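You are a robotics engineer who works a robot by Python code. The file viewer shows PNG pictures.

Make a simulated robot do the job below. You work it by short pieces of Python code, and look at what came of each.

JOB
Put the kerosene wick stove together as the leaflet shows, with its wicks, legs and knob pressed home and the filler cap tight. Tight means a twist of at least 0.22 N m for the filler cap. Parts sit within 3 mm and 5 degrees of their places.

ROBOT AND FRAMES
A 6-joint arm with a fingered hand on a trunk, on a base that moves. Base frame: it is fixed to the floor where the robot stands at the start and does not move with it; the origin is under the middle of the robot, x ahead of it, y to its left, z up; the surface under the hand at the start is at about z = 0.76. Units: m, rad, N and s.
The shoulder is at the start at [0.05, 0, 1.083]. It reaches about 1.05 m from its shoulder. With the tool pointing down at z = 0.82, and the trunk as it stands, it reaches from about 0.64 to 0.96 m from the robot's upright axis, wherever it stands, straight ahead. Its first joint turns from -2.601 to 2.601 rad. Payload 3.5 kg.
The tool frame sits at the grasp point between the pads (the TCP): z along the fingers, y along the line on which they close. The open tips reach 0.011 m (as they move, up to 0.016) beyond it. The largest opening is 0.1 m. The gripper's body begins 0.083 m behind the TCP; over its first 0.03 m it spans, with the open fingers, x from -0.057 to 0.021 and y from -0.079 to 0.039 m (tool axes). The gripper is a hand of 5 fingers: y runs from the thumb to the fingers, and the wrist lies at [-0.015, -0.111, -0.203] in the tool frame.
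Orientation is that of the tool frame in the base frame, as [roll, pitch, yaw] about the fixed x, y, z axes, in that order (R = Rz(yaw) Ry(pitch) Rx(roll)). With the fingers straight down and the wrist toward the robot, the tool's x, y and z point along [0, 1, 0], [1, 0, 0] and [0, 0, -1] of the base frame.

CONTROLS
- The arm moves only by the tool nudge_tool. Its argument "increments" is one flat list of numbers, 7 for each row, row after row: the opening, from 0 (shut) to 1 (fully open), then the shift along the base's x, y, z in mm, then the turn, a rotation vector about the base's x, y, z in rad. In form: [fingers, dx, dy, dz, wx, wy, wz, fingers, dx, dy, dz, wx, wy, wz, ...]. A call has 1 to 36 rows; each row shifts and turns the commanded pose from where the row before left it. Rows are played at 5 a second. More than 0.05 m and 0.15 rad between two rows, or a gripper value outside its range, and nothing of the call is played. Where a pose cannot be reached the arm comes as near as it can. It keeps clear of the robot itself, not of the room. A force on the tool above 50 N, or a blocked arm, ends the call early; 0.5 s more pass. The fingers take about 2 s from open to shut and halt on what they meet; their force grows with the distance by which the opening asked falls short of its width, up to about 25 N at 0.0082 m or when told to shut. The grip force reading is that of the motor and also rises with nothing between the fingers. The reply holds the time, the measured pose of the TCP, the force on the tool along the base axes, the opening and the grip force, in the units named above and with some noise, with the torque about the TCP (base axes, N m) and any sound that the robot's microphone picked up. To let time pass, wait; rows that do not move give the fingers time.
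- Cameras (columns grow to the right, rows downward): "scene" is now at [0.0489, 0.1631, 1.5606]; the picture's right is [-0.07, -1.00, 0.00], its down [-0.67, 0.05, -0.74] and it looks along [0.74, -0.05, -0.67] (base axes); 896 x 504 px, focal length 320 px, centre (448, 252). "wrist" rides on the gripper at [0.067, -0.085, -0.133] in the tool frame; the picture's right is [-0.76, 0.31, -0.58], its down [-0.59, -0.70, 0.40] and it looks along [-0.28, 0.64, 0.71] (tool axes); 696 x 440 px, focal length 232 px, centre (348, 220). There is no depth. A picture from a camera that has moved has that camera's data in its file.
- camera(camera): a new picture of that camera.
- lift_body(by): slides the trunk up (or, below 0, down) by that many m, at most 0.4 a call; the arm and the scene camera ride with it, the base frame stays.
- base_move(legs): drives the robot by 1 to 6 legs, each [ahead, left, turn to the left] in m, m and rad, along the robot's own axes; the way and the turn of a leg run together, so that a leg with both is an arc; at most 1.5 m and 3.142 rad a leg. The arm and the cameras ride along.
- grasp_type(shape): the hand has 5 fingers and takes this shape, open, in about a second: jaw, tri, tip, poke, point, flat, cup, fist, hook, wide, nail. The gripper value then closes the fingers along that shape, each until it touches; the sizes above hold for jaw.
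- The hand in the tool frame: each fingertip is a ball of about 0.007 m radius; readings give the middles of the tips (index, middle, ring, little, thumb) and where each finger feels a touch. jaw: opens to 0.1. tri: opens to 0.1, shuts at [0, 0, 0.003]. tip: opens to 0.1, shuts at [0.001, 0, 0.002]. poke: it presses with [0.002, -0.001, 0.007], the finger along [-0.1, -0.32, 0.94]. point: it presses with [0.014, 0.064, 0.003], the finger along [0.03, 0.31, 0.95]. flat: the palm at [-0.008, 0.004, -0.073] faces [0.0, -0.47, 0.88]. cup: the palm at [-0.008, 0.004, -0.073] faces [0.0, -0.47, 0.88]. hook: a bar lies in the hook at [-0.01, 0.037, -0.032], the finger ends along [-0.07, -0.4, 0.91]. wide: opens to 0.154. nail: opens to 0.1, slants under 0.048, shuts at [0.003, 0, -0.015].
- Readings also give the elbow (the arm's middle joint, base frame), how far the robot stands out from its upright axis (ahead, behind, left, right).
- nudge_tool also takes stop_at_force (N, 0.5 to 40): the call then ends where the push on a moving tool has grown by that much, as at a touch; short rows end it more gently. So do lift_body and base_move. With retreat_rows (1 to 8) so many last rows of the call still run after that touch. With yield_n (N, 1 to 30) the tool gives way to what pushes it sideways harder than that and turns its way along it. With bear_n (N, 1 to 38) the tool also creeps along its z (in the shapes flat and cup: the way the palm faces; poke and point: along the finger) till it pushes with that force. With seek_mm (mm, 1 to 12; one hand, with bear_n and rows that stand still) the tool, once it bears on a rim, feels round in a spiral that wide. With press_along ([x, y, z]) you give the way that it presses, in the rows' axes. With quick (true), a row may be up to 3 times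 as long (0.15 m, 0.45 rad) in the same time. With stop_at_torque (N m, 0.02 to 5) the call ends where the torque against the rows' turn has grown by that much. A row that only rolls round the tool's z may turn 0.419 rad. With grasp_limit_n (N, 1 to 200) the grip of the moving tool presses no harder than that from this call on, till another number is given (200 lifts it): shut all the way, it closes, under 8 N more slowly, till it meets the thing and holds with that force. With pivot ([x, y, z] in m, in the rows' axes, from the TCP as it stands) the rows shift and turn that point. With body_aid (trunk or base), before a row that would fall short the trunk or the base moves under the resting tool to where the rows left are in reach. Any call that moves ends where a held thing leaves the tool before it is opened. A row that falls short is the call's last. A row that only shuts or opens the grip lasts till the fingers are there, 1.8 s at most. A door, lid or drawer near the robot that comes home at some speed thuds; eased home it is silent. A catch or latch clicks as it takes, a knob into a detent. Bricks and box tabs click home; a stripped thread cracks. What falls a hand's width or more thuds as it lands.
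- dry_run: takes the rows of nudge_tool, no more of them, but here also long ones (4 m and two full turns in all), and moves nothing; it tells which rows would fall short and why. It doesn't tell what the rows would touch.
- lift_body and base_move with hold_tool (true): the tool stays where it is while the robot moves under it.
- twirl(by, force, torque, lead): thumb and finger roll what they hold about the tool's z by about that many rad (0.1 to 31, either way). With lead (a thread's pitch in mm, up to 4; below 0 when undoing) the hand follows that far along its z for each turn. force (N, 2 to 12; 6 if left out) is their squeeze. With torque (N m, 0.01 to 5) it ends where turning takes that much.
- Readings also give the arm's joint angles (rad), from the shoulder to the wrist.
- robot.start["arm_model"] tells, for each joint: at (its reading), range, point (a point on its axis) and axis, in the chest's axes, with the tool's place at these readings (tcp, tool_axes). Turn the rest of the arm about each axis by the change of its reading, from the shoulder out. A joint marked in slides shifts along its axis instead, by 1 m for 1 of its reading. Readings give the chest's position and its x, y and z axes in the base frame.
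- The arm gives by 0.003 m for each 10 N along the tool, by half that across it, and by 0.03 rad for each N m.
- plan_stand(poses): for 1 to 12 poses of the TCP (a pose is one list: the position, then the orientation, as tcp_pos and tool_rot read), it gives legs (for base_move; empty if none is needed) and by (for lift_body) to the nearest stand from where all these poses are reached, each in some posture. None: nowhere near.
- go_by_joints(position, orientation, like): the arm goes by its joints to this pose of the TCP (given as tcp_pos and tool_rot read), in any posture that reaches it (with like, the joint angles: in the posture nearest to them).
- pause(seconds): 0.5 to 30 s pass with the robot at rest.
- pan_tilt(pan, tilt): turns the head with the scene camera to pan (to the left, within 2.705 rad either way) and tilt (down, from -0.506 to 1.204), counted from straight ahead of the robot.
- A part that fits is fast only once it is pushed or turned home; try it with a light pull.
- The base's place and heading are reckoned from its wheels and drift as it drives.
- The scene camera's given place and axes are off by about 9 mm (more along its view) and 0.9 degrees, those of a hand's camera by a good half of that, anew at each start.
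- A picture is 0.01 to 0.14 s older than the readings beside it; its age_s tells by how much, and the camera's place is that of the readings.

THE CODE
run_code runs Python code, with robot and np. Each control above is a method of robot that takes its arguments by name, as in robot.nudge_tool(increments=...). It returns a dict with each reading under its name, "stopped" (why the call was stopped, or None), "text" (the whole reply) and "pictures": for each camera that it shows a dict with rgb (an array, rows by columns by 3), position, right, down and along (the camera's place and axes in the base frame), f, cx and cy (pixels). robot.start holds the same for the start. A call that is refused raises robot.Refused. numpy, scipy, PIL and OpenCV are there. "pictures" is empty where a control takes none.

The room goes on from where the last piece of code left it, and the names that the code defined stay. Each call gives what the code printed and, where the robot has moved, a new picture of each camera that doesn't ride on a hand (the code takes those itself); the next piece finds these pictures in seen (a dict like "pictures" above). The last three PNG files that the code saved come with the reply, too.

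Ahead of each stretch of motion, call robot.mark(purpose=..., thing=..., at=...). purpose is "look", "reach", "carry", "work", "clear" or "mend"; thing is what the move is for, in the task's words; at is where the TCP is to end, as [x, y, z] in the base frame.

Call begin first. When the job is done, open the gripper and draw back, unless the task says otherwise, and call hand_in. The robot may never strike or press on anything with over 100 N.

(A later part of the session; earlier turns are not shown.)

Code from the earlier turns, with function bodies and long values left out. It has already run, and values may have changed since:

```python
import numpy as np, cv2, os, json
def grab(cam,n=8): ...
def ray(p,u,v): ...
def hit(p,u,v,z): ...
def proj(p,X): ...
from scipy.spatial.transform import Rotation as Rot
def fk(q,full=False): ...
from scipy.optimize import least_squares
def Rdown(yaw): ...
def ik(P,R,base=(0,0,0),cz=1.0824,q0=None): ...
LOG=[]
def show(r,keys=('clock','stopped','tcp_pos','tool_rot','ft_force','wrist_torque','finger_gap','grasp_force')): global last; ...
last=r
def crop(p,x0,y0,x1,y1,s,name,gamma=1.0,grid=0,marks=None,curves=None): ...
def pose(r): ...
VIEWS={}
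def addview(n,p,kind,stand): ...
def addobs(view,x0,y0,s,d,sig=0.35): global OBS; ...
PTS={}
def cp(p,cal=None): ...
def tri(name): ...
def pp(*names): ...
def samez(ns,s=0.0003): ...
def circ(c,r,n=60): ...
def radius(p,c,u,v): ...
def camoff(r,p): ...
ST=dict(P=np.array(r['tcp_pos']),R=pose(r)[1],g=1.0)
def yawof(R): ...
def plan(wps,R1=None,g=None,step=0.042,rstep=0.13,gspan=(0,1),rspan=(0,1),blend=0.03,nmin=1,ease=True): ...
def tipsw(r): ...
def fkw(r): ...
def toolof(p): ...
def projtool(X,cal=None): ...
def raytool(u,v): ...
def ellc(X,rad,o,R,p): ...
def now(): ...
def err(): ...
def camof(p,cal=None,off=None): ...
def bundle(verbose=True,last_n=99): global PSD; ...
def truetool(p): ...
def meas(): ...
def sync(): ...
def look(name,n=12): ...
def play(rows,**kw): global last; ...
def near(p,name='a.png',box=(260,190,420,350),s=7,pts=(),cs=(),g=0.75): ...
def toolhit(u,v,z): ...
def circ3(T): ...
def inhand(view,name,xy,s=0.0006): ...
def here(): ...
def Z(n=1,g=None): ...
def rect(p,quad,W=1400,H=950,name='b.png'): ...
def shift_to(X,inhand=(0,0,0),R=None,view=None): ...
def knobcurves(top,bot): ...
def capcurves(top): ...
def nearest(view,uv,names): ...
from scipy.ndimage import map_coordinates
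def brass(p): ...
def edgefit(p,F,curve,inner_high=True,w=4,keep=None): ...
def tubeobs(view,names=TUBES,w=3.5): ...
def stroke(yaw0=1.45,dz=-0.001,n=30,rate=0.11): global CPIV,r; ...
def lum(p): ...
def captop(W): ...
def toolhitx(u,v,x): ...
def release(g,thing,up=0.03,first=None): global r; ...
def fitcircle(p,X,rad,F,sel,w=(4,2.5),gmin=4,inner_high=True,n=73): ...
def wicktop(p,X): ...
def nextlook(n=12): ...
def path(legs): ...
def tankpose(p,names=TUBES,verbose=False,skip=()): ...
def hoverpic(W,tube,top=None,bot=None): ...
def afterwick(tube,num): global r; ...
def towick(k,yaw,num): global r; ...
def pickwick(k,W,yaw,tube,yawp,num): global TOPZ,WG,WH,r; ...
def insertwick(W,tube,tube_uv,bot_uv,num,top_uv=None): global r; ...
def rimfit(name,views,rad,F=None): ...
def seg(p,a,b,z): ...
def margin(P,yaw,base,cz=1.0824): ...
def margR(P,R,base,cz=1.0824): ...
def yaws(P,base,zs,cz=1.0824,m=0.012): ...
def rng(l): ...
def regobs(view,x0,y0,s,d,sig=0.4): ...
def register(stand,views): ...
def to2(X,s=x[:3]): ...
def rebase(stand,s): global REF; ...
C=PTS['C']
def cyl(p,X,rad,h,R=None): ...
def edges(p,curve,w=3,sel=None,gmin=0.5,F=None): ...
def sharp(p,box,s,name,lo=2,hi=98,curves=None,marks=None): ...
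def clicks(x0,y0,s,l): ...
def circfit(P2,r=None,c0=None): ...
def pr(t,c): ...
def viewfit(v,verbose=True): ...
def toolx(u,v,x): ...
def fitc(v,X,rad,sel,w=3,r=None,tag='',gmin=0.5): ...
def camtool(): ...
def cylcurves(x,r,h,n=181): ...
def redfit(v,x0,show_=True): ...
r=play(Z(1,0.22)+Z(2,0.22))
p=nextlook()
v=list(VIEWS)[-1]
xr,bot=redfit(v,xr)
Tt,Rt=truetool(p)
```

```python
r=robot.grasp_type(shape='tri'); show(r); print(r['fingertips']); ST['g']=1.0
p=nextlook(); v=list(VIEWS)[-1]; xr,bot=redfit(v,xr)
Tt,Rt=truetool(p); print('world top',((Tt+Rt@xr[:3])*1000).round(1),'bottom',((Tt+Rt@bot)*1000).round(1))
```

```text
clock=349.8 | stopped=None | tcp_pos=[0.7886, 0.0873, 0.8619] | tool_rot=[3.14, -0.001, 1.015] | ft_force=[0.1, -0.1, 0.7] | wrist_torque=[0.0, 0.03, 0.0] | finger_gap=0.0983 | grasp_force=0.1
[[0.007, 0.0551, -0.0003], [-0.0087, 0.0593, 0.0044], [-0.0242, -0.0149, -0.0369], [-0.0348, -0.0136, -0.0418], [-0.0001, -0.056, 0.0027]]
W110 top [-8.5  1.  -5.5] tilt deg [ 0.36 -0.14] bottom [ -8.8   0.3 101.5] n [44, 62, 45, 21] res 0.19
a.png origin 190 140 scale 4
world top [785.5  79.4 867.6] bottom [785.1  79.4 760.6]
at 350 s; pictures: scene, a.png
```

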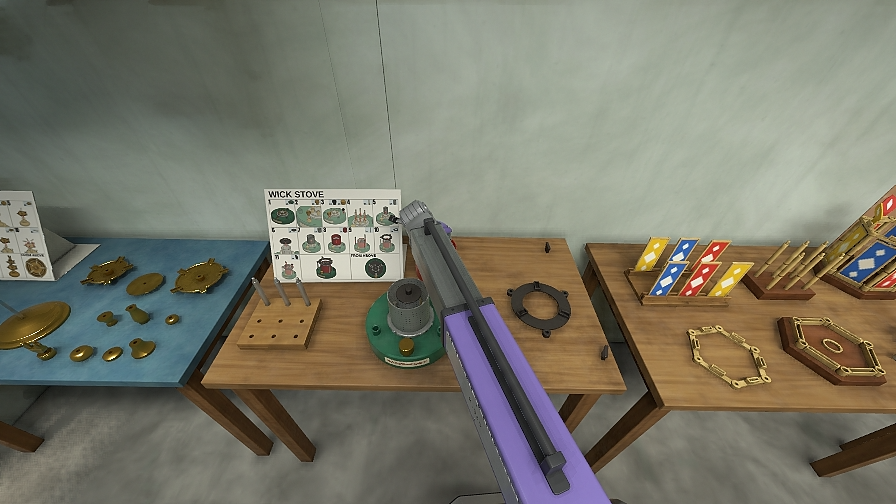

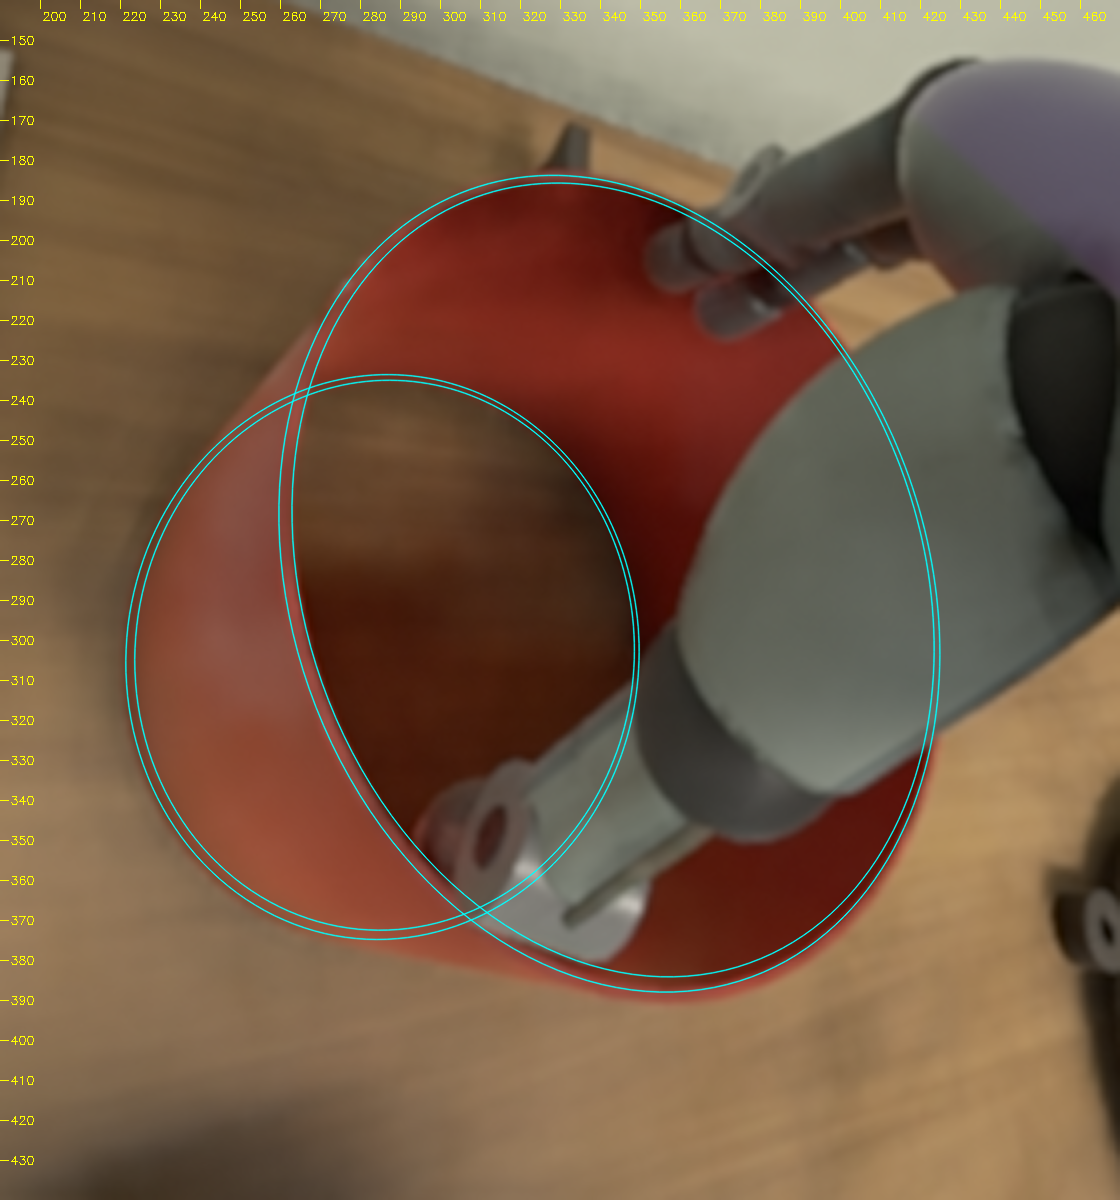

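```python
sync(); P0=ST['P'].copy()
PTS['red']=np.array([0.7851,0.0797,0.8678])
AL=np.radians(5.0); Rg=Rdown(-0.55)@Rot.from_rotvec([AL,0,0]).as_matrix(); print(Rg[:,1])
INH_R=np.array([-0.008,0.006,-0.0163]); G=PTS['red']-Rg@INH_R; print(G)
robot.mark(purpose='mend',thing='red shield',at=[float(v) for v in G])
rows=plan([np.r_[P0[:2],0.882],np.r_[G[:2],0.890]],R1=Rg,g=0.9,step=0.012,rspan=(0.55,1),gspan=(0,0.3),blend=0.006)
r=play(rows)
r=robot.grasp_type(shape='wide'); show(r); ST['g']=1.0
r=play(plan([G+[0,0,0.016]],step=0.012)); print(r['fingertips'])
p=nextlook(); v=list(VIEWS)[-1]; Tt,Rt=truetool(p); x0=np.r_[Rt.T@(PTS['red']+[0,0,0.0015]-Tt),-AL,0]
xr,bot=redfit(v,x0); print('world top',((Tt+Rt@xr[:3])*1000).round(1),'bottom',((Tt+Rt@bot)*1000).round(1))
```

```text
[ 0.84928041 -0.52069825 -0.08715574]
[0.78297469 0.09038694 0.85208496]
t=351.3 n=5 P [785.1  91.5 890.6] yaw -0.552 err [2.2 1.1 0.6] [-3. -3. -2.] F [0.4, 0.5, -0.1] T [-0.02, -0.04, 0.01] gap 0.0894 grip 0.0 
clock=352.2 | stopped=None | tcp_pos=[0.7851, 0.0919, 0.8906] | tool_rot=[-3.059, 0.001, 1.018] | ft_force=[0.7, 0.5, -0.7] | wrist_torque=[0.01, -0.01, 0.02] | finger_gap=0.1507 | grasp_force=0.0
t=353.1 n=2 P [783.   91.2 868.2] yaw -0.553 err [0.1 0.8 0.1] [-4. -3. -3.] F [-0.2, 0.5, 0.0] T [-0.01, -0.02, -0.02] gap 0.1535 grip 0.0 
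[[0.0056, 0.082, -0.0199], [-0.0111, 0.0843, -0.016], [-0.0278, 0.0845, -0.02], [-0.0472, 0.0769, -0.0422], [-0.0003, -0.0849, -0.0141]]
W111 top [-8.3  7.6 -1.3] tilt deg [-4.68 -0.06] bottom [ -8.4  16.3 105.3] n [30, 65, 55, 23] res 0.13
a.png origin 190 140 scale 4
world top [785.2  80.2 868.9] bottom [784.9  80.  761.9]
at 353 s; pictures: scene, a.png
```

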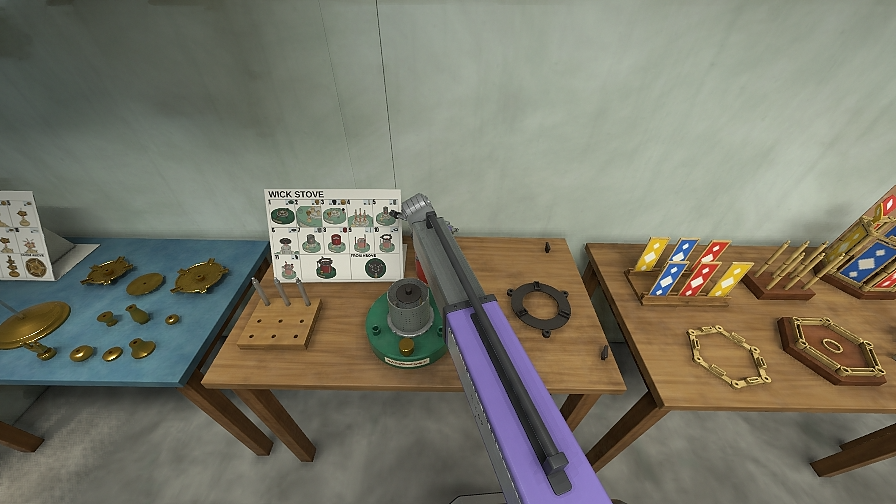

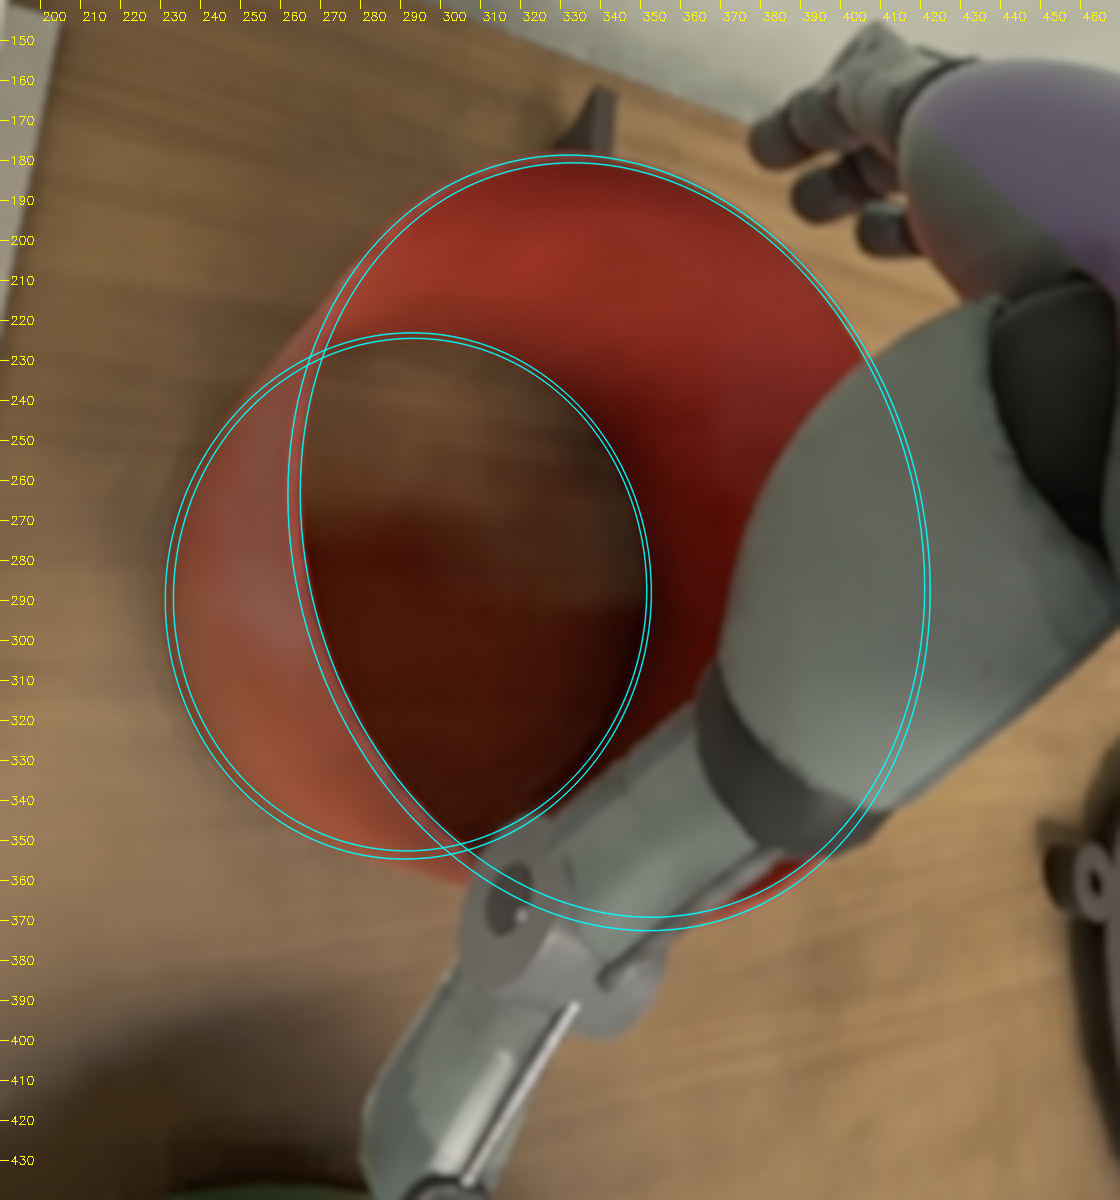

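```python
P0=ST['P'].copy()
r=play(plan([P0+[0,0,-0.0162]],step=0.005,ease=False),stop_at_force=2.0); print(r['fingertips'])
if not r['stopped']:
    r=play(Z(1,0.6)+Z(3,0.6),grasp_limit_n=7); print(r['fingertips'])
p=nextlook(); v=list(VIEWS)[-1]; Tt,Rt=truetool(p); x0=np.r_[Rt.T@(PTS['red']+[0,0,0.0015]-Tt),-AL,0]
xr,bot=redfit(v,x0); print('world top',((Tt+Rt@xr[:3])*1000).round(1),'bottom',((Tt+Rt@bot)*1000).round(1))
```

```text
t=354.3 n=4 P [784.1  91.  850.4] yaw -0.552 err [ 1.1  0.6 -1.4] [-3. -3. -2.] F [0.2, -0.1, 1.1] T [0.01, 0.0, -0.01] gap 0.1535 grip 0.2 
[[0.0056, 0.082, -0.0199], [-0.0111, 0.0843, -0.016], [-0.0278, 0.0845, -0.02], [-0.0472, 0.0769, -0.0422], [-0.0003, -0.0849, -0.0141]]
t=355.9 n=4 P [784.5  89.9 853.2] yaw -0.551 err [ 1.5 -0.5  1.3] [-2. -2. -1.] F [1.9, -1.8, 5.4] T [0.07, 0.12, 0.01] gap 0.1365 grip 5.3 
     mean force : [1.34, -0.45, 4.08]
     touch : [[0.0054, 0.0674, -0.0198], [-0.0103, 0.0693, -0.0215], [-0.0274, 0.0658, -0.0195], None, [-0.0004, -0.0679, -0.0093]]
[[0.0055, 0.0764, -0.0139], [-0.011, 0.0773, -0.0091], [-0.0283, 0.0747, -0.0115], [-0.0432, 0.0647, -0.03], [0.0012, -0.0778, -0.0093]]
W112 top [ -7.8   1.2 -16.3] tilt deg [-4.63 -0.15] bottom [-8.1  9.9 90.4] n [40, 62, 55, 20] res 0.14
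a.png origin 190 140 scale 4
world top [782.6  81.9 869.3] bottom [782.1  81.8 762.3]
at 356 s; pictures: scene, a.png
```

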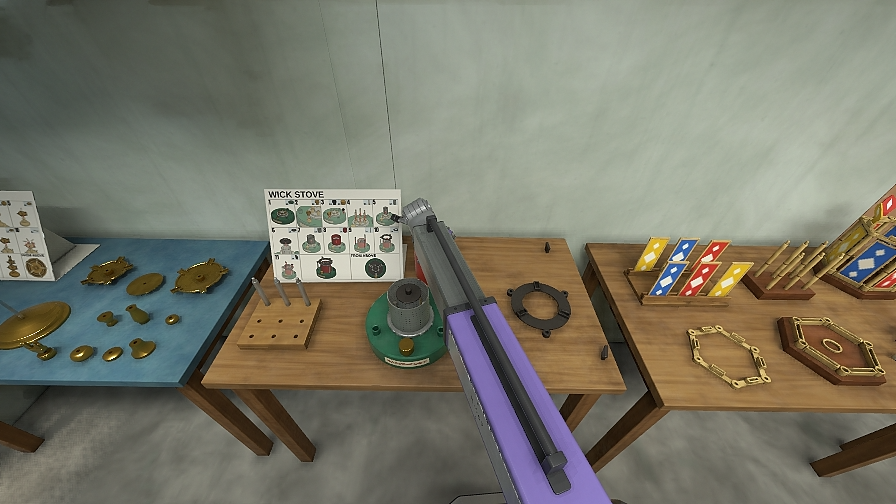

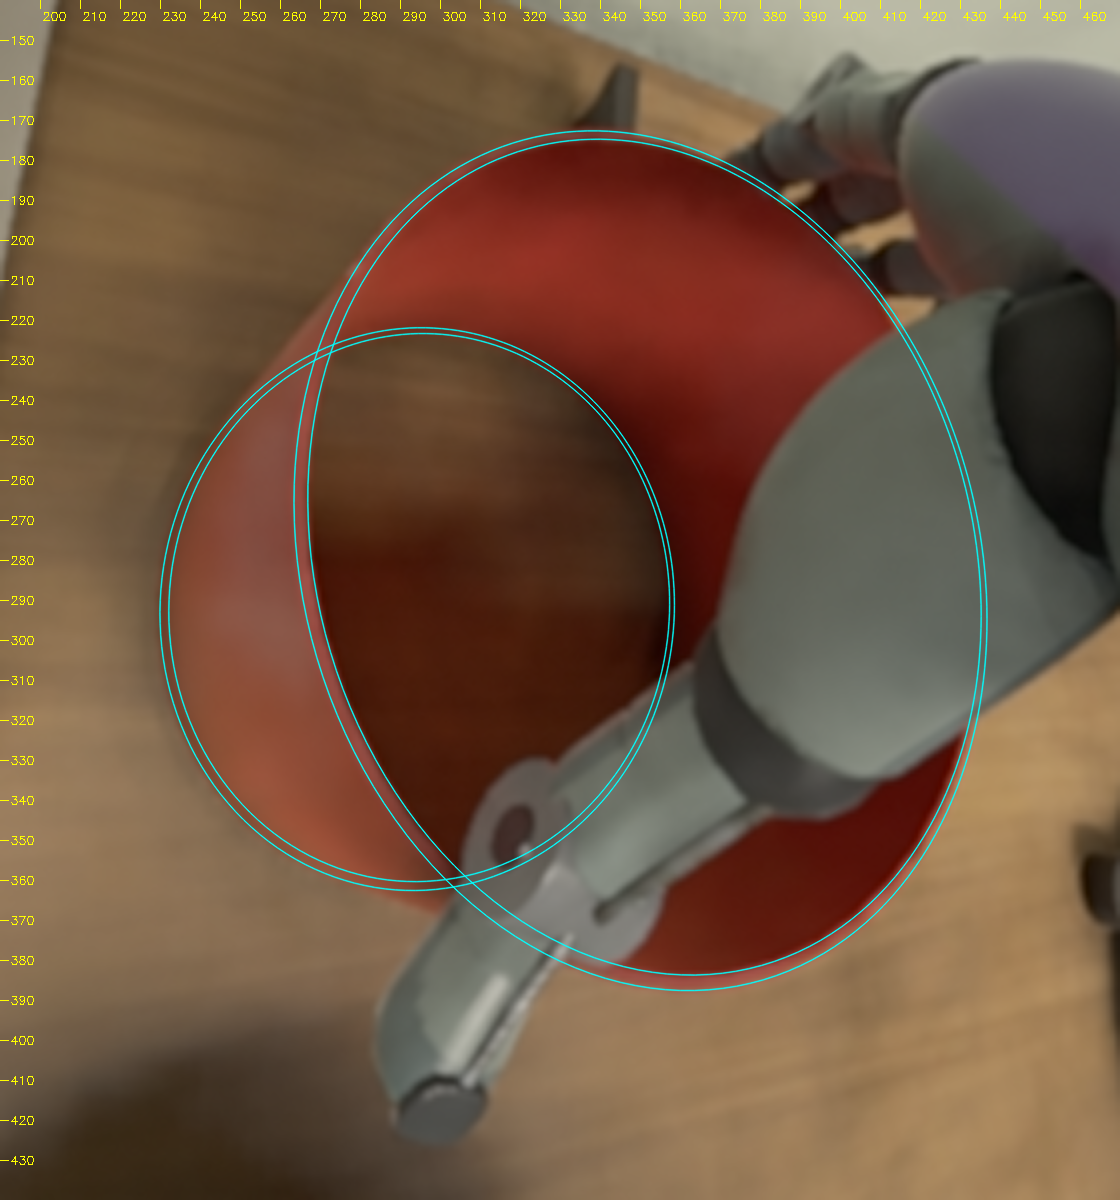

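```python
print('MCP ring',(toolx(385,335,0.0)*1000).round(1),'IP',(toolx(334,380,0.0)*1000).round(1))
DIG=dict(thumb=[(0.2,-72.9,-4.1),(0,-68.5,-28),(0,-52,-52)],index=[(6.9,70.1,-9.4),(7,65,-27),(7,58,-45)],middle=[(-11,71.9,-6.1),(-11,69,-24),(-11,62,-45)],ring=[(-26.8,71.9,-8.7),(-26,67.5,-26),(-25,60,-45)],little=[(-43.2,66.7,-30.9),(-41,58,-45),(-39,48,-58)])
def clear(dig,Rm,c,top,dy=0):
    P=np.array(DIG[dig],float); pts=np.concatenate([np.linspace(P[i],P[i+1],40) for i in range(2)]); pts[:,1]+=dy; W=pts@Rm.T
    rho=np.linalg.norm(W[:,:2]-c,axis=1); dr=np.where(rho>68,rho-68,np.where(rho<66,rho-66,0)); dz=np.maximum(W[:,2]-top,0)
    d=np.hypot(dr,dz)-7; k=d.argmin(); u=(W[k,:2]-c)/rho[k]; n=np.r_[u*dr[k],dz[k]]; n/=max(np.linalg.norm(n),1e-9)
    return d[k],n,W[k]-7*n,top-W[0,2]
from scipy.optimize import brentq,linprog,minimize
def evalgrip(beta,depth,al=0,verbose=True):
    Rm=Rdown(0)@Rot.from_rotvec([0,np.radians(beta),0]).as_matrix()@Rot.from_rotvec([np.radians(al),0,0]).as_matrix()
    top=(Rm@np.array(DIG['thumb'][0]))[2]+depth
    def f(c): return [clear('thumb',Rm,c,top)[0],min(clear(k,Rm,c,top)[0] for k in('index','middle','ring'))]
    c=least_squares(f,[0,-45.]).x; con=[clear('thumb',Rm,c,top)]; names=['thumb']
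    for k in('index','middle','ring'):
        try: dy=brentq(lambda t:clear(k,Rm,c,top,t)[0]-1e-3,-12,1)
        except Exception: continue
        con.append(clear(k,Rm,c,top,dy)); names.append('%s(%.1f)'%(k,dy))
    n=len(con); com=np.r_[c,top-53.5]
    def cons(x):
        F=x[:3*n].reshape(n,3); return np.r_[F.sum(0)-[0,0,2.0],sum(np.cross(cc[2]-com,ff) for cc,ff in zip(con,F))/50,-F[0]@con[0][1]-11]
    def ine(x):
        F=x[:3*n].reshape(n,3); N=np.array([-ff@cc[1] for cc,ff in zip(con,F)]); Tn=np.array([np.linalg.norm(ff+Nn*cc[1]) for cc,ff,Nn in zip(con,F,N)]); return np.r_[x[-1]*N-Tn,N[1:]-0.7*N[1:].mean()]
    x0=np.r_[np.ravel([-cc[1]*(11 if i==0 else 11/(n-1))+[0,0.5,0.5] for i,cc in enumerate(con)]),1.0]
    s=minimize(lambda x:x[-1],x0,constraints=[dict(type='eq',fun=cons),dict(type='ineq',fun=ine)],method='SLSQP',options=dict(maxiter=300))
    if verbose: print('beta',beta,'depth',depth,'c',c.round(1),'top %.1f'%top,'mu %.2f'%s.x[-1],[(nm,'az %.0f el %.0f dep %.0f'%(np.degrees(np.arctan2(cc[1][1],abs(cc[1][0]))),np.degrees(np.arcsin(cc[1][2])),cc[3])) for nm,cc in zip(names,con)],'little clr %.0f'%clear('little',Rm,c,top)[0])
    return Rm,c,top
print((Rdown(0)@Rot.from_rotvec([0,-0.5,0]).as_matrix()).round(2))
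for b,d in [(0,9),(-15,14),(-25,19),(-30,21),(-35,23),(-45,28),(-60,32),(-30,13),(-45,16)]: evalgrip(b,d)
```

```text
MCP ring [  0.  -51.1 -56.4] IP [ -0.  -68.4 -30.8]
[[ 0.    1.    0.  ]
 [ 0.88  0.   -0.48]
 [-0.48  0.   -0.88]]
beta 0 depth 9 c [ -4.1 -33.5] top 13.1 mu 0.66 [('thumb', 'az 27 el 12 dep 9'), ('index(-9.7)', 'az 33 el 14 dep 4'), ('middle(-3.3)', 'az 18 el 10 dep 7'), ('ring(0.0)', 'az 5 el 15 dep 4')] little clr 11
beta -15 depth 14 c [ -3.7 -29.7] top 17.9 mu 0.67 [('thumb', 'az 27 el 2 dep 14'), ('index(-8.2)', 'az 34 el 6 dep 11'), ('middle(-2.6)', 'az 18 el 5 dep 9'), ('ring(0.0)', 'az 6 el 14 dep 3')] little clr 16
beta -25 depth 19 c [ -3.8 -27.2] top 22.6 mu 0.57 [('thumb', 'az 24 el 0 dep 19'), ('index(-8.7)', 'az 34 el 0 dep 17'), ('middle(-3.0)', 'az 20 el 0 dep 12'), ('ring(0.0)', 'az 7 el 14 dep 3')] little clr 17
beta -30 depth 21 c [ -3.6 -26.6] top 24.5 mu 0.48 [('thumb', 'az 23 el 0 dep 21'), ('index(-8.7)', 'az 30 el 0 dep 20'), ('middle(-3.2)', 'az 18 el 0 dep 14'), ('ring(0.0)', 'az 8 el 11 dep 4')] little clr 17
beta -35 depth 23 c [ -3.5 -25.9] top 26.2 mu 0.47 [('thumb', 'az 22 el 0 dep 23'), ('index(-8.3)', 'az 30 el 0 dep 23'), ('middle(-3.2)', 'az 16 el 0 dep 15'), ('ring(0.0)', 'az 10 el 10 dep 4')] little clr 17
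beta -45 depth 28 c [ -3.1 -24.4] top 30.8 mu 0.47 [('thumb', 'az 21 el 0 dep 28'), ('index(-7.4)', 'az 29 el 0 dep 29'), ('middle(-3.0)', 'az 16 el 0 dep 19'), ('ring(0.0)', 'az 14 el 5 dep 6')] little clr 15
beta -60 depth 32 c [ -1.9 -20.5] top 33.9 mu 0.44 [('thumb', 'az 19 el 0 dep 32'), ('index(-4.2)', 'az 25 el 0 dep 35'), ('middle(-1.6)', 'az 16 el 0 dep 21'), ('ring(0.0)', 'az 16 el 0 dep 6')] little clr 13
beta -30 depth 13 c [ -1.8 -21.8] top 16.5 mu 0.78 [('thumb', 'az 20 el 0 dep 13'), ('index(-4.1)', 'az 30 el 0 dep 12'), ('middle(0.0)', 'az 15 el 2 dep 6'), ('ring(-0.4)', 'az 2 el 40 dep -4')] little clr 25
beta -45 depth 16 c [ -1.4 -19.5] top 18.8 mu 0.51 [('thumb', 'az 17 el 0 dep 16'), ('index(-3.2)', 'az 24 el 0 dep 17'), ('middle(0.0)', 'az 13 el 0 dep 7')] little clr 27
at 356 s; pictures: none, as the robot has not moved
```

```python
for l in LOG:
    if l.get('grasp_force',0)>3 and (abs(l['ft_force'][2])>3.5 or abs(l['wrist_torque'][2])>0.1):
        t=l.get('touch'); print(l['clock'],'Fz',l['ft_force'][2],'mean',l.get('mean force'),'Tz',l['wrist_torque'][2],'grip',l['grasp_force'],'gap',l['finger_gap'],[k for k in l if k.startswith('heard') or 'slip' in k],(l['stopped'] or '')[:60])
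```

```text
37.2 Fz 3.8 mean None Tz 0.09 grip 22.3 gap 0.0158 ['heard'] stopped in row 8: the force on the tool changed by as much a
38.5 Fz 16.3 mean [0.49, 0.4, 17.03] Tz 0.03 grip 22.2 gap 0.0162 [] 
39.8 Fz 4.8 mean [-1.96, -0.55, 5.69] Tz 0.0 grip 22.0 gap 0.0162 [] 
40.7 Fz -6.8 mean [-1.03, 1.02, -5.25] Tz 0.02 grip 22.0 gap 0.0163 [] 
57.2 Fz 4.0 mean [-0.41, 0.04, 3.58] Tz 0.07 grip 19.8 gap 0.0289 [] stopped in row 6: it sank and bears again, or is held from t
75.2 Fz 4.3 mean None Tz 0.04 grip 21.8 gap 0.026 [] 
88.2 Fz 3.7 mean None Tz 0.05 grip 22.3 gap 0.0251 [] 
101.5 Fz 4.8 mean None Tz 0.03 grip 22.2 gap 0.0252 [] 
115.5 Fz 4.0 mean None Tz 0.06 grip 22.1 gap 0.0256 [] 
123.1 Fz 1.9 mean None Tz 0.18 grip 21.7 gap 0.0247 [] stopped in row 7: the torque grew by the amount asked; the c
126.3 Fz 3.8 mean None Tz 0.3 grip 21.9 gap 0.0249 [] 
127.6 Fz 6.0 mean None Tz 0.2 grip 22.0 gap 0.0249 [] 
130.3 Fz 2.7 mean None Tz 0.24 grip 25.4 gap 0.0223 [] stopped in row 8: the torque grew by the amount asked; the c
138.6 Fz 4.7 mean None Tz 0.31 grip 24.9 gap 0.0264 [] 
155.0 Fz 5.4 mean None Tz -0.01 grip 11.5 gap 0.0004 ['heard'] 
173.0 Fz 3.6 mean None Tz 0.03 grip 13.3 gap 0.0 ['heard'] 
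191.3 Fz 7.5 mean None Tz 0.04 grip 10.8 gap 0.0006 ['heard'] 
207.8 Fz 5.5 mean None Tz -0.04 grip 10.6 gap 0.0 [] 
208.7 Fz 5.4 mean None Tz 0.02 grip 11.0 gap 0.0 ['heard'] 
243.7 Fz 6.6 mean None Tz -0.01 grip 8.2 gap 0.0017 ['heard'] 
284.5 Fz 5.1 mean [-0.23, -0.57, 2.69] Tz 0.1 grip 12.1 gap 0.1028 [] 
300.9 Fz 5.2 mean [1.02, -0.87, 4.38] Tz 0.04 grip 4.6 gap 0.1449 [] 
355.9 Fz 5.4 mean [1.34, -0.45, 4.08] Tz 0.01 grip 5.3 gap 0.1365 []
at 356 s; pictures: none, as the robot has not moved
```

```python
PTS['red']=np.array([0.7824,0.0818,0.8678])
BETA=-32; Rm,c_,top_=evalgrip(BETA,22)
def Rlean(yaw,b=None): return Rdown(yaw)@Rot.from_rotvec([0,np.radians(BETA if b is None else b),0]).as_matrix()
def Rz(a): return Rot.from_euler('z',a).as_matrix()
BASE=np.array(last['robot x, y, heading']); cz=last['chest position'][2]
for yaw in (-0.7,-0.55,-0.4,-0.25,-0.1,0.05):
    R=Rlean(yaw); off=Rz(yaw)@np.r_[c_,top_]/1000; Gp=PTS['red']-off; Tp=np.r_[C[:2],0.9295]-off
    cam=Gp+Rz(yaw)@[0,0.01,0]+R@[0.067,-0.085,-0.133]; n=np.array([-0.857,0.026,0.514]); wr=Gp+R@[-0.015,-0.111,-0.203]
    print(yaw,'pick %.3f %.3f'%(margR(Gp,R,BASE,cz),margR(Gp+[0,0,0.19],R,BASE,cz)),'place %.3f %.3f'%(margR(Tp,R,BASE,cz),margR(Tp+[0,0,0.13],R,BASE,cz)),'cam',cam.round(3),'to leaflet %.3f'%((cam-PTS['lbr'])@n),'wrist',wr.round(3))
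for uv in [(372,300),(380,268),(400,238),(437,217)]:
    print(uv,[ (toolx(*uv,x)*1000).round(0).tolist() for x in (0.0,-0.01,0.01)])
print(PTS['lbr'],PTS['ltr'],PTS['lbl'])
```

```text
beta -32 depth 22 c [ -3.6 -26.4] top 25.4 mu 0.48 [('thumb', 'az 23 el 0 dep 22'), ('index(-8.6)', 'az 30 el 0 dep 21'), ('middle(-3.3)', 'az 17 el 0 dep 14'), ('ring(0.0)', 'az 9 el 11 dep 4')] little clr 17
-0.7 pick -0.018 -0.026 place 0.040 0.013 cam [0.826 0.259 0.92 ] to leaflet -0.001 wrist [0.778 0.244 1.023]
-0.55 pick 0.005 -0.003 place 0.059 0.032 cam [0.799 0.264 0.92 ] to leaflet 0.022 wrist [0.754 0.241 1.023]
-0.4 pick 0.029 0.021 place 0.079 0.051 cam [0.771 0.264 0.92 ] to leaflet 0.045 wrist [0.731 0.235 1.023]
-0.25 pick 0.054 0.045 place 0.100 0.070 cam [0.744 0.261 0.92 ] to leaflet 0.069 wrist [0.708 0.226 1.023]
-0.1 pick 0.077 0.068 place 0.077 0.090 cam [0.718 0.253 0.92 ] to leaflet 0.091 wrist [0.688 0.213 1.023]
0.05 pick 0.100 0.091 place 0.053 0.069 cam [0.693 0.241 0.92 ] to leaflet 0.112 wrist [0.669 0.198 1.023]
(372, 300) [[-0.0, -34.0, -42.0], [-10.0, -26.0, -28.0], [10.0, -42.0, -56.0]]
(380, 268) [[0.0, -15.0, -41.0], [-10.0, -4.0, -27.0], [10.0, -26.0, -56.0]]
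(400, 238) [[0.0, 1.0, -52.0], [-10.0, 15.0, -40.0], [10.0, -12.0, -65.0]]
(437, 217) [[-0.0, 4.0, -76.0], [-10.0, 18.0, -67.0], [10.0, -10.0, -84.0]]
[0.7316261  0.18957975 0.76921833] [0.88586557 0.18558942 1.02559023] [0.74078679 0.60908108 0.76630965]
at 356 s; pictures: none, as the robot has not moved
```

```python
sync(); P0=ST['P'].copy(); YW=-0.2; Rg=Rlean(YW)
OFF=Rz(YW)@np.r_[c_,top_]/1000; G=PTS['red']-OFF; GA=G+Rz(YW)@np.array([0.0011,0.010,0])
robot.mark(purpose='mend',thing='red shield',at=[float(v) for v in G])
ST['g']=1.0
rows=Z(1,1.0)+path([([np.r_[P0[:2],0.885]],dict(step=0.02)),([np.r_[0.5*(P0[:2]+GA[:2]),0.897],np.r_[GA[:2],0.886]],dict(g=0.84,R1=Rg,gspan=(0.1,0.6),rstep=0.11))])
print(robot.dry_run(increments=[float(v) for row in rows for v in row])['text'][:200])
r=play(rows,grasp_limit_n=12); print(r['fingertips'])
p=nextlook(); v=list(VIEWS)[-1]; Tt,Rt=truetool(p); q=cp(p)
crop(p,150,100,520,440,3,'a.png',0.75,20,curves=[proj(q,circ(PTS['red']+[0,0,0.001],0.068)),proj(q,circ(np.r_[PTS['red'][:2],0.761],0.068))],marks=[projtool(t) for t in np.array(r['fingertips'])]);
```

```text
every row is in reach
fingertips at the last pose, as now bent (base frame): [[0.871, 0.115, 0.892], [0.868, 0.098, 0.897], [0.864, 0.085, 0.908], [0.853, 0.084, 0.932], [0.719, 0.138, 0.891]]
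t=360.5 n=11 P [793.2 118.1 884. ] yaw -0.198 err [-1.   1.6 -2. ] [-3.  6.  2.] F [-0.2, 0.0, 0.6] T [-0.01, 0.05, 0.01] gap 0.1266 grip 0.1 
[[0.0064, 0.0708, -0.0093], [-0.0107, 0.0727, -0.0057], [-0.0277, 0.0712, -0.0091], [-0.0433, 0.0676, -0.0316], [0.0001, -0.0732, -0.0037]]
a.png origin 150 100 scale 3
at 361 s; pictures: scene, a.png
```

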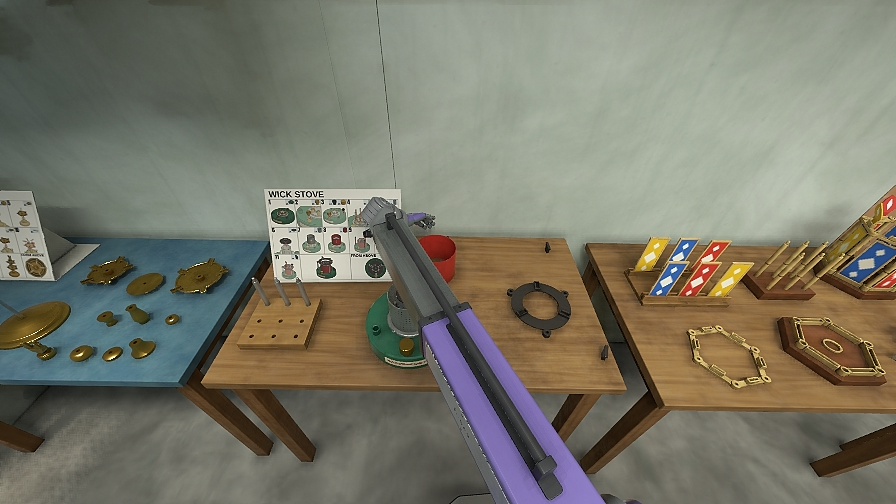

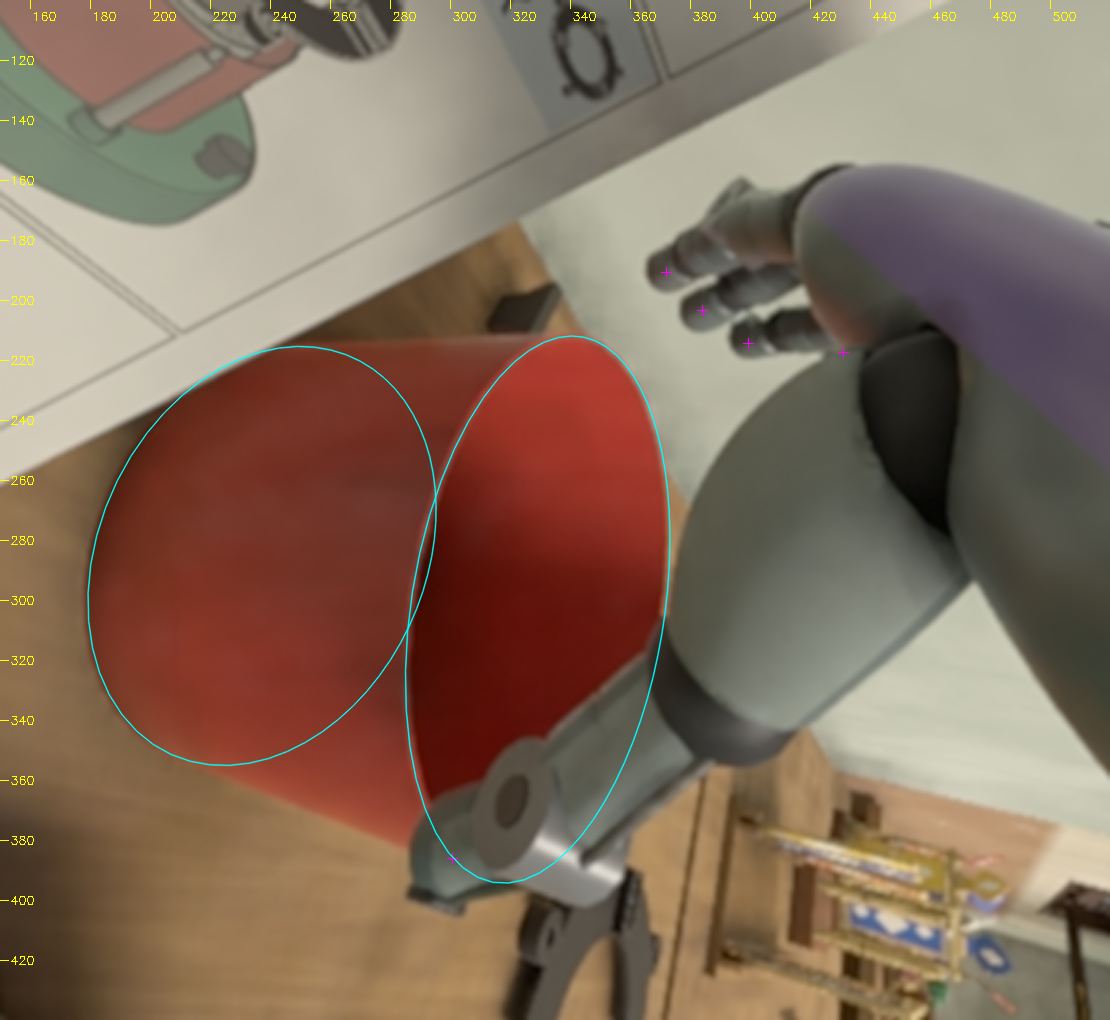

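```python
sync()
GB=G+Rz(YW)@np.array([0,-0.002,0])
rows=plan([GA+[0,0,0.02],GA,GB],R1=Rg,step=0.008,blend=0.008,ease=False)
r=play(rows,stop_at_force=3.0); print(r['fingertips'])
p=nextlook(); v=list(VIEWS)[-1]; Tt,Rt=truetool(p); q=cp(p)
crop(p,150,100,520,440,3,'a.png',0.75,20,curves=[proj(q,circ(PTS['red']+[0,0,0.001],0.068)),proj(q,circ(np.r_[PTS['red'][:2],0.761],0.068))],marks=[projtool(t) for t in np.array(r['fingertips'])]);
for t in np.array(r['fingertips']): w=Tt+Rt@t-PTS['red']; print('r %.1f depth %.1f'%(np.linalg.norm(w[:2])*1000,-w[2]*1000))
```

```text
t=363.1 n=7 P [790.4 104.2 843.4] yaw -0.199 err [-0.4 -0.7  1. ] [ 7. -2.  1.] F [0.7, 1.2, 0.5] T [-0.02, 0.01, -0.01] gap 0.1303 grip 0.1 
     touch : [None, None, [-0.027, 0.065, -0.0122], None, [-0.0047, -0.0539, -0.0262]]
[[0.006, 0.0707, -0.0098], [-0.0101, 0.0725, -0.0062], [-0.0266, 0.0731, -0.0094], [-0.0433, 0.0676, -0.0316], [-0.0003, -0.0735, -0.0035]]
a.png origin 150 100 scale 3
r 81.4 depth 19.2
r 78.0 depth 13.8
r 76.7 depth 2.4
r 71.1 depth -25.2
r 74.5 depth 21.3
at 363 s; pictures: scene, a.png
```

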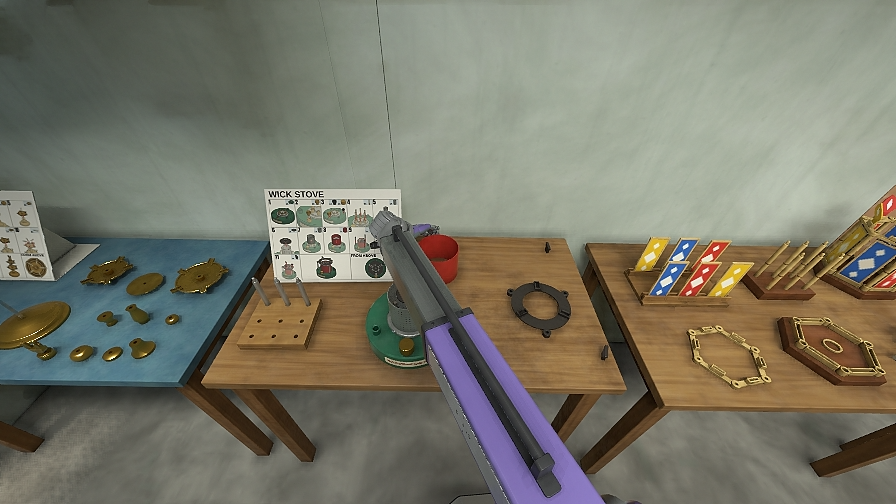

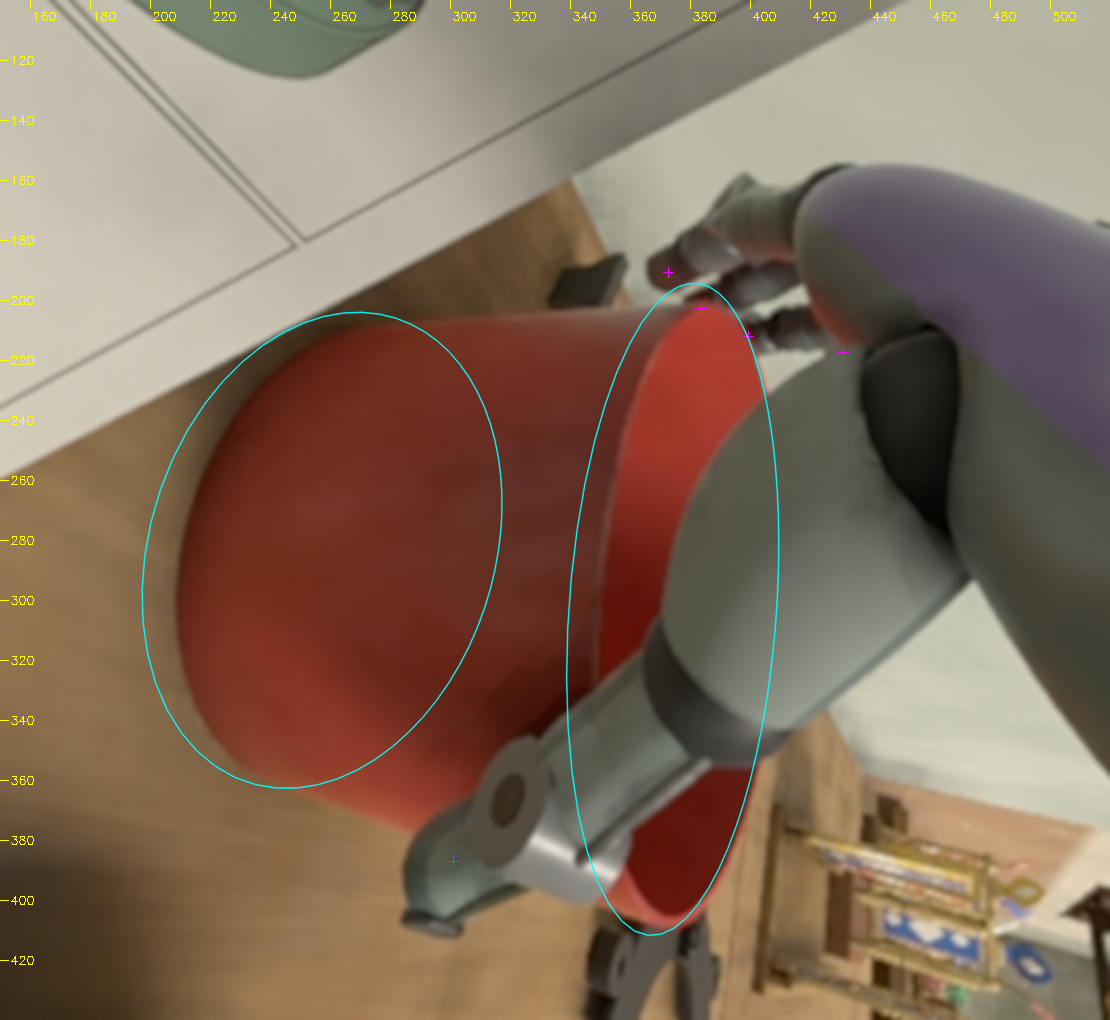

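```python
def cylfit(v,X0,tilt0=(0,0),freez=False,freetilt=False,mask=None,show_=True,box=(150,140,480,440),ws=(8,4,2.5)):
    """red shield's pose in the world from a wrist view: silhouette and near rim"""
    p=VIEWS[v]; q=cp(p); f_=p['f32']; F=(f_[...,0]-f_[...,1])/(f_[...,0]+f_[...,1]+10)*200; x=np.r_[X0,tilt0]; H=0.1075; RR=0.0682
    def curves(x):
        Rm=Rot.from_rotvec([x[3],x[4],0]).as_matrix(); a=np.linspace(0,2*np.pi,181); c=np.c_[np.cos(a),np.sin(a),0*a]*RR
        top=x[:3]+c@Rm.T; bot=x[:3]+(c-[0,0,H])@Rm.T; oc=Rm.T@(q['position']-x[:3]); a0=np.arctan2(oc[1],oc[0]); da=np.arccos(min(1,RR/np.hypot(*oc[:2])))
        nearside=np.cos(a-a0)>np.cos(da); sil=[x[:3]+(np.array([np.cos(b)*RR,np.sin(b)*RR,0])-np.linspace(0.004,H-0.004,30)[:,None]*[0,0,1])@Rm.T for b in(a0-da,a0+da)]
        return top,bot,nearside,sil
    def srch(c,w,img,cen):
        t=np.gradient(c,axis=0); n=np.c_[t[:,1],-t[:,0]]; n/=np.linalg.norm(n,axis=1)[:,None]; n*=np.sign(((c-cen)*n).sum(1))[:,None]
        s=np.arange(-w,w+.01,0.1); pts=c[:,None]+n[:,None]*s[None,:,None]; val=map_coordinates(img,[pts[...,1]-.5,pts[...,0]-.5],order=3,mode='nearest')
        g=-np.gradient(val,axis=1); k=g.argmax(1); return c+n*s[k][:,None],n,(k>2)&(k<len(s)-3)&(g.max(1)>0.3)
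    free=[0,1]+([2] if freez else [])+([3,4] if freetilt else [])
    for w in ws:
        top,bot,ns,sil=curves(x); cen=proj(q,x[:3]-[0,0,H/2]); C2=[proj(q,a) for a in (top,bot,sil[0],sil[1])]; M=[~ns,ns,np.ones(30,bool),np.ones(30,bool)]; E=[]
        for c,m in zip(C2,M):
            e,n,ok=srch(c,w,F,cen); ok&=m&(mask(e) if mask else True); E.append((e,n,ok))
        def f(y):
            xx=x.copy(); xx[free]=y; top,bot,ns,sil=curves(xx)
            return np.concatenate([(((proj(q,a)-e)*n).sum(1))[ok] for a,(e,n,ok) in zip((top,bot,sil[0],sil[1]),E)])
        s=least_squares(f,x[free],x_scale=np.array([1e-3]*3+[1e-2]*2)[free],loss='cauchy',f_scale=0.5); x[free]=s.x
    top,bot,ns,sil=curves(x); b=bot[:-1].mean(0)
    print(v,'top',(x[:3]*1000).round(1),'tilt deg',np.degrees(x[3:]).round(2),'bottom',(b*1000).round(1),'n',[int(e[2].sum()) for e in E],'res %.2f'%np.median(np.abs(s.fun)))
    if show_: crop(p,*box,3.5,'a.png',0.75,20,curves=[proj(q,top),proj(q,bot)],marks=np.concatenate([e[ok][::2] for e,n,ok in E]))
    return x,b
from matplotlib.path import Path as MP
HANDPOLY=MP([(280,370),(305,355),(322,340),(360,310),(368,270),(400,228),(412,215),(410,205),(394,203),(375,196),(360,196),(360,150),(520,150),(520,300),(402,358),(362,385),(352,404),(305,418),(280,412)])
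hm=lambda e:~HANDPOLY.contains_points(e)
print(list(VIEWS)[-2:])
x1,_=cylfit('W113',PTS['red']+[0,0,0.001],mask=hm,freez=True,show_=False,ws=(4,2.5))
x2,_=cylfit('W114',np.r_[PTS['red'][:2]+[0.0,-0.012],x1[2]],mask=hm)
Tt,Rt=truetool(VIEWS['W114']); print('centre in yaw frame',(Rz(-YW)@(x2[:3]-Tt)*1000).round(1))
```

```text
Traceback (most recent call last):
  File "code136", line 27, in <module>
    from matplotlib.path import Path as MP
ModuleNotFoundError: No module named 'matplotlib'
at 363 s; pictures: none, as the robot has not moved
```

```python
HANDPOLY=np.float32([(280,370),(305,355),(322,340),(360,310),(368,270),(400,228),(412,215),(410,205),(394,203),(375,196),(360,196),(360,150),(520,150),(520,300),(402,358),(362,385),(352,404),(305,418),(280,412)])
hm=lambda e:np.array([cv2.pointPolygonTest(HANDPOLY,(float(a),float(b)),False)<0 for a,b in e])
print(list(VIEWS)[-2:])
x1,_=cylfit('W113',PTS['red']+[0,0,0.001],mask=hm,freez=True,show_=False,ws=(4,2.5))
x2,_=cylfit('W114',np.r_[PTS['red'][:2]+[0.0,-0.012],x1[2]],mask=hm)
Tt,Rt=truetool(VIEWS['W114']); print('centre in yaw frame',(Rz(-YW)@(x2[:3]-Tt)*1000).round(1))
```

```text
['W113', 'W114']
W113 top [782.3  81.1 867.3] tilt deg [0. 0.] bottom [782.3  81.1 759.8] n [42, 61, 26, 23] res 0.19
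W114 top [783.5  72.2 867.3] tilt deg [0. 0.] bottom [783.5  72.2 759.8] n [48, 67, 28, 11] res 0.32
a.png origin 150 140 scale 3.5
centre in yaw frame [ -0.3 -32.8  23.9]
at 363 s; pictures: a.png
```

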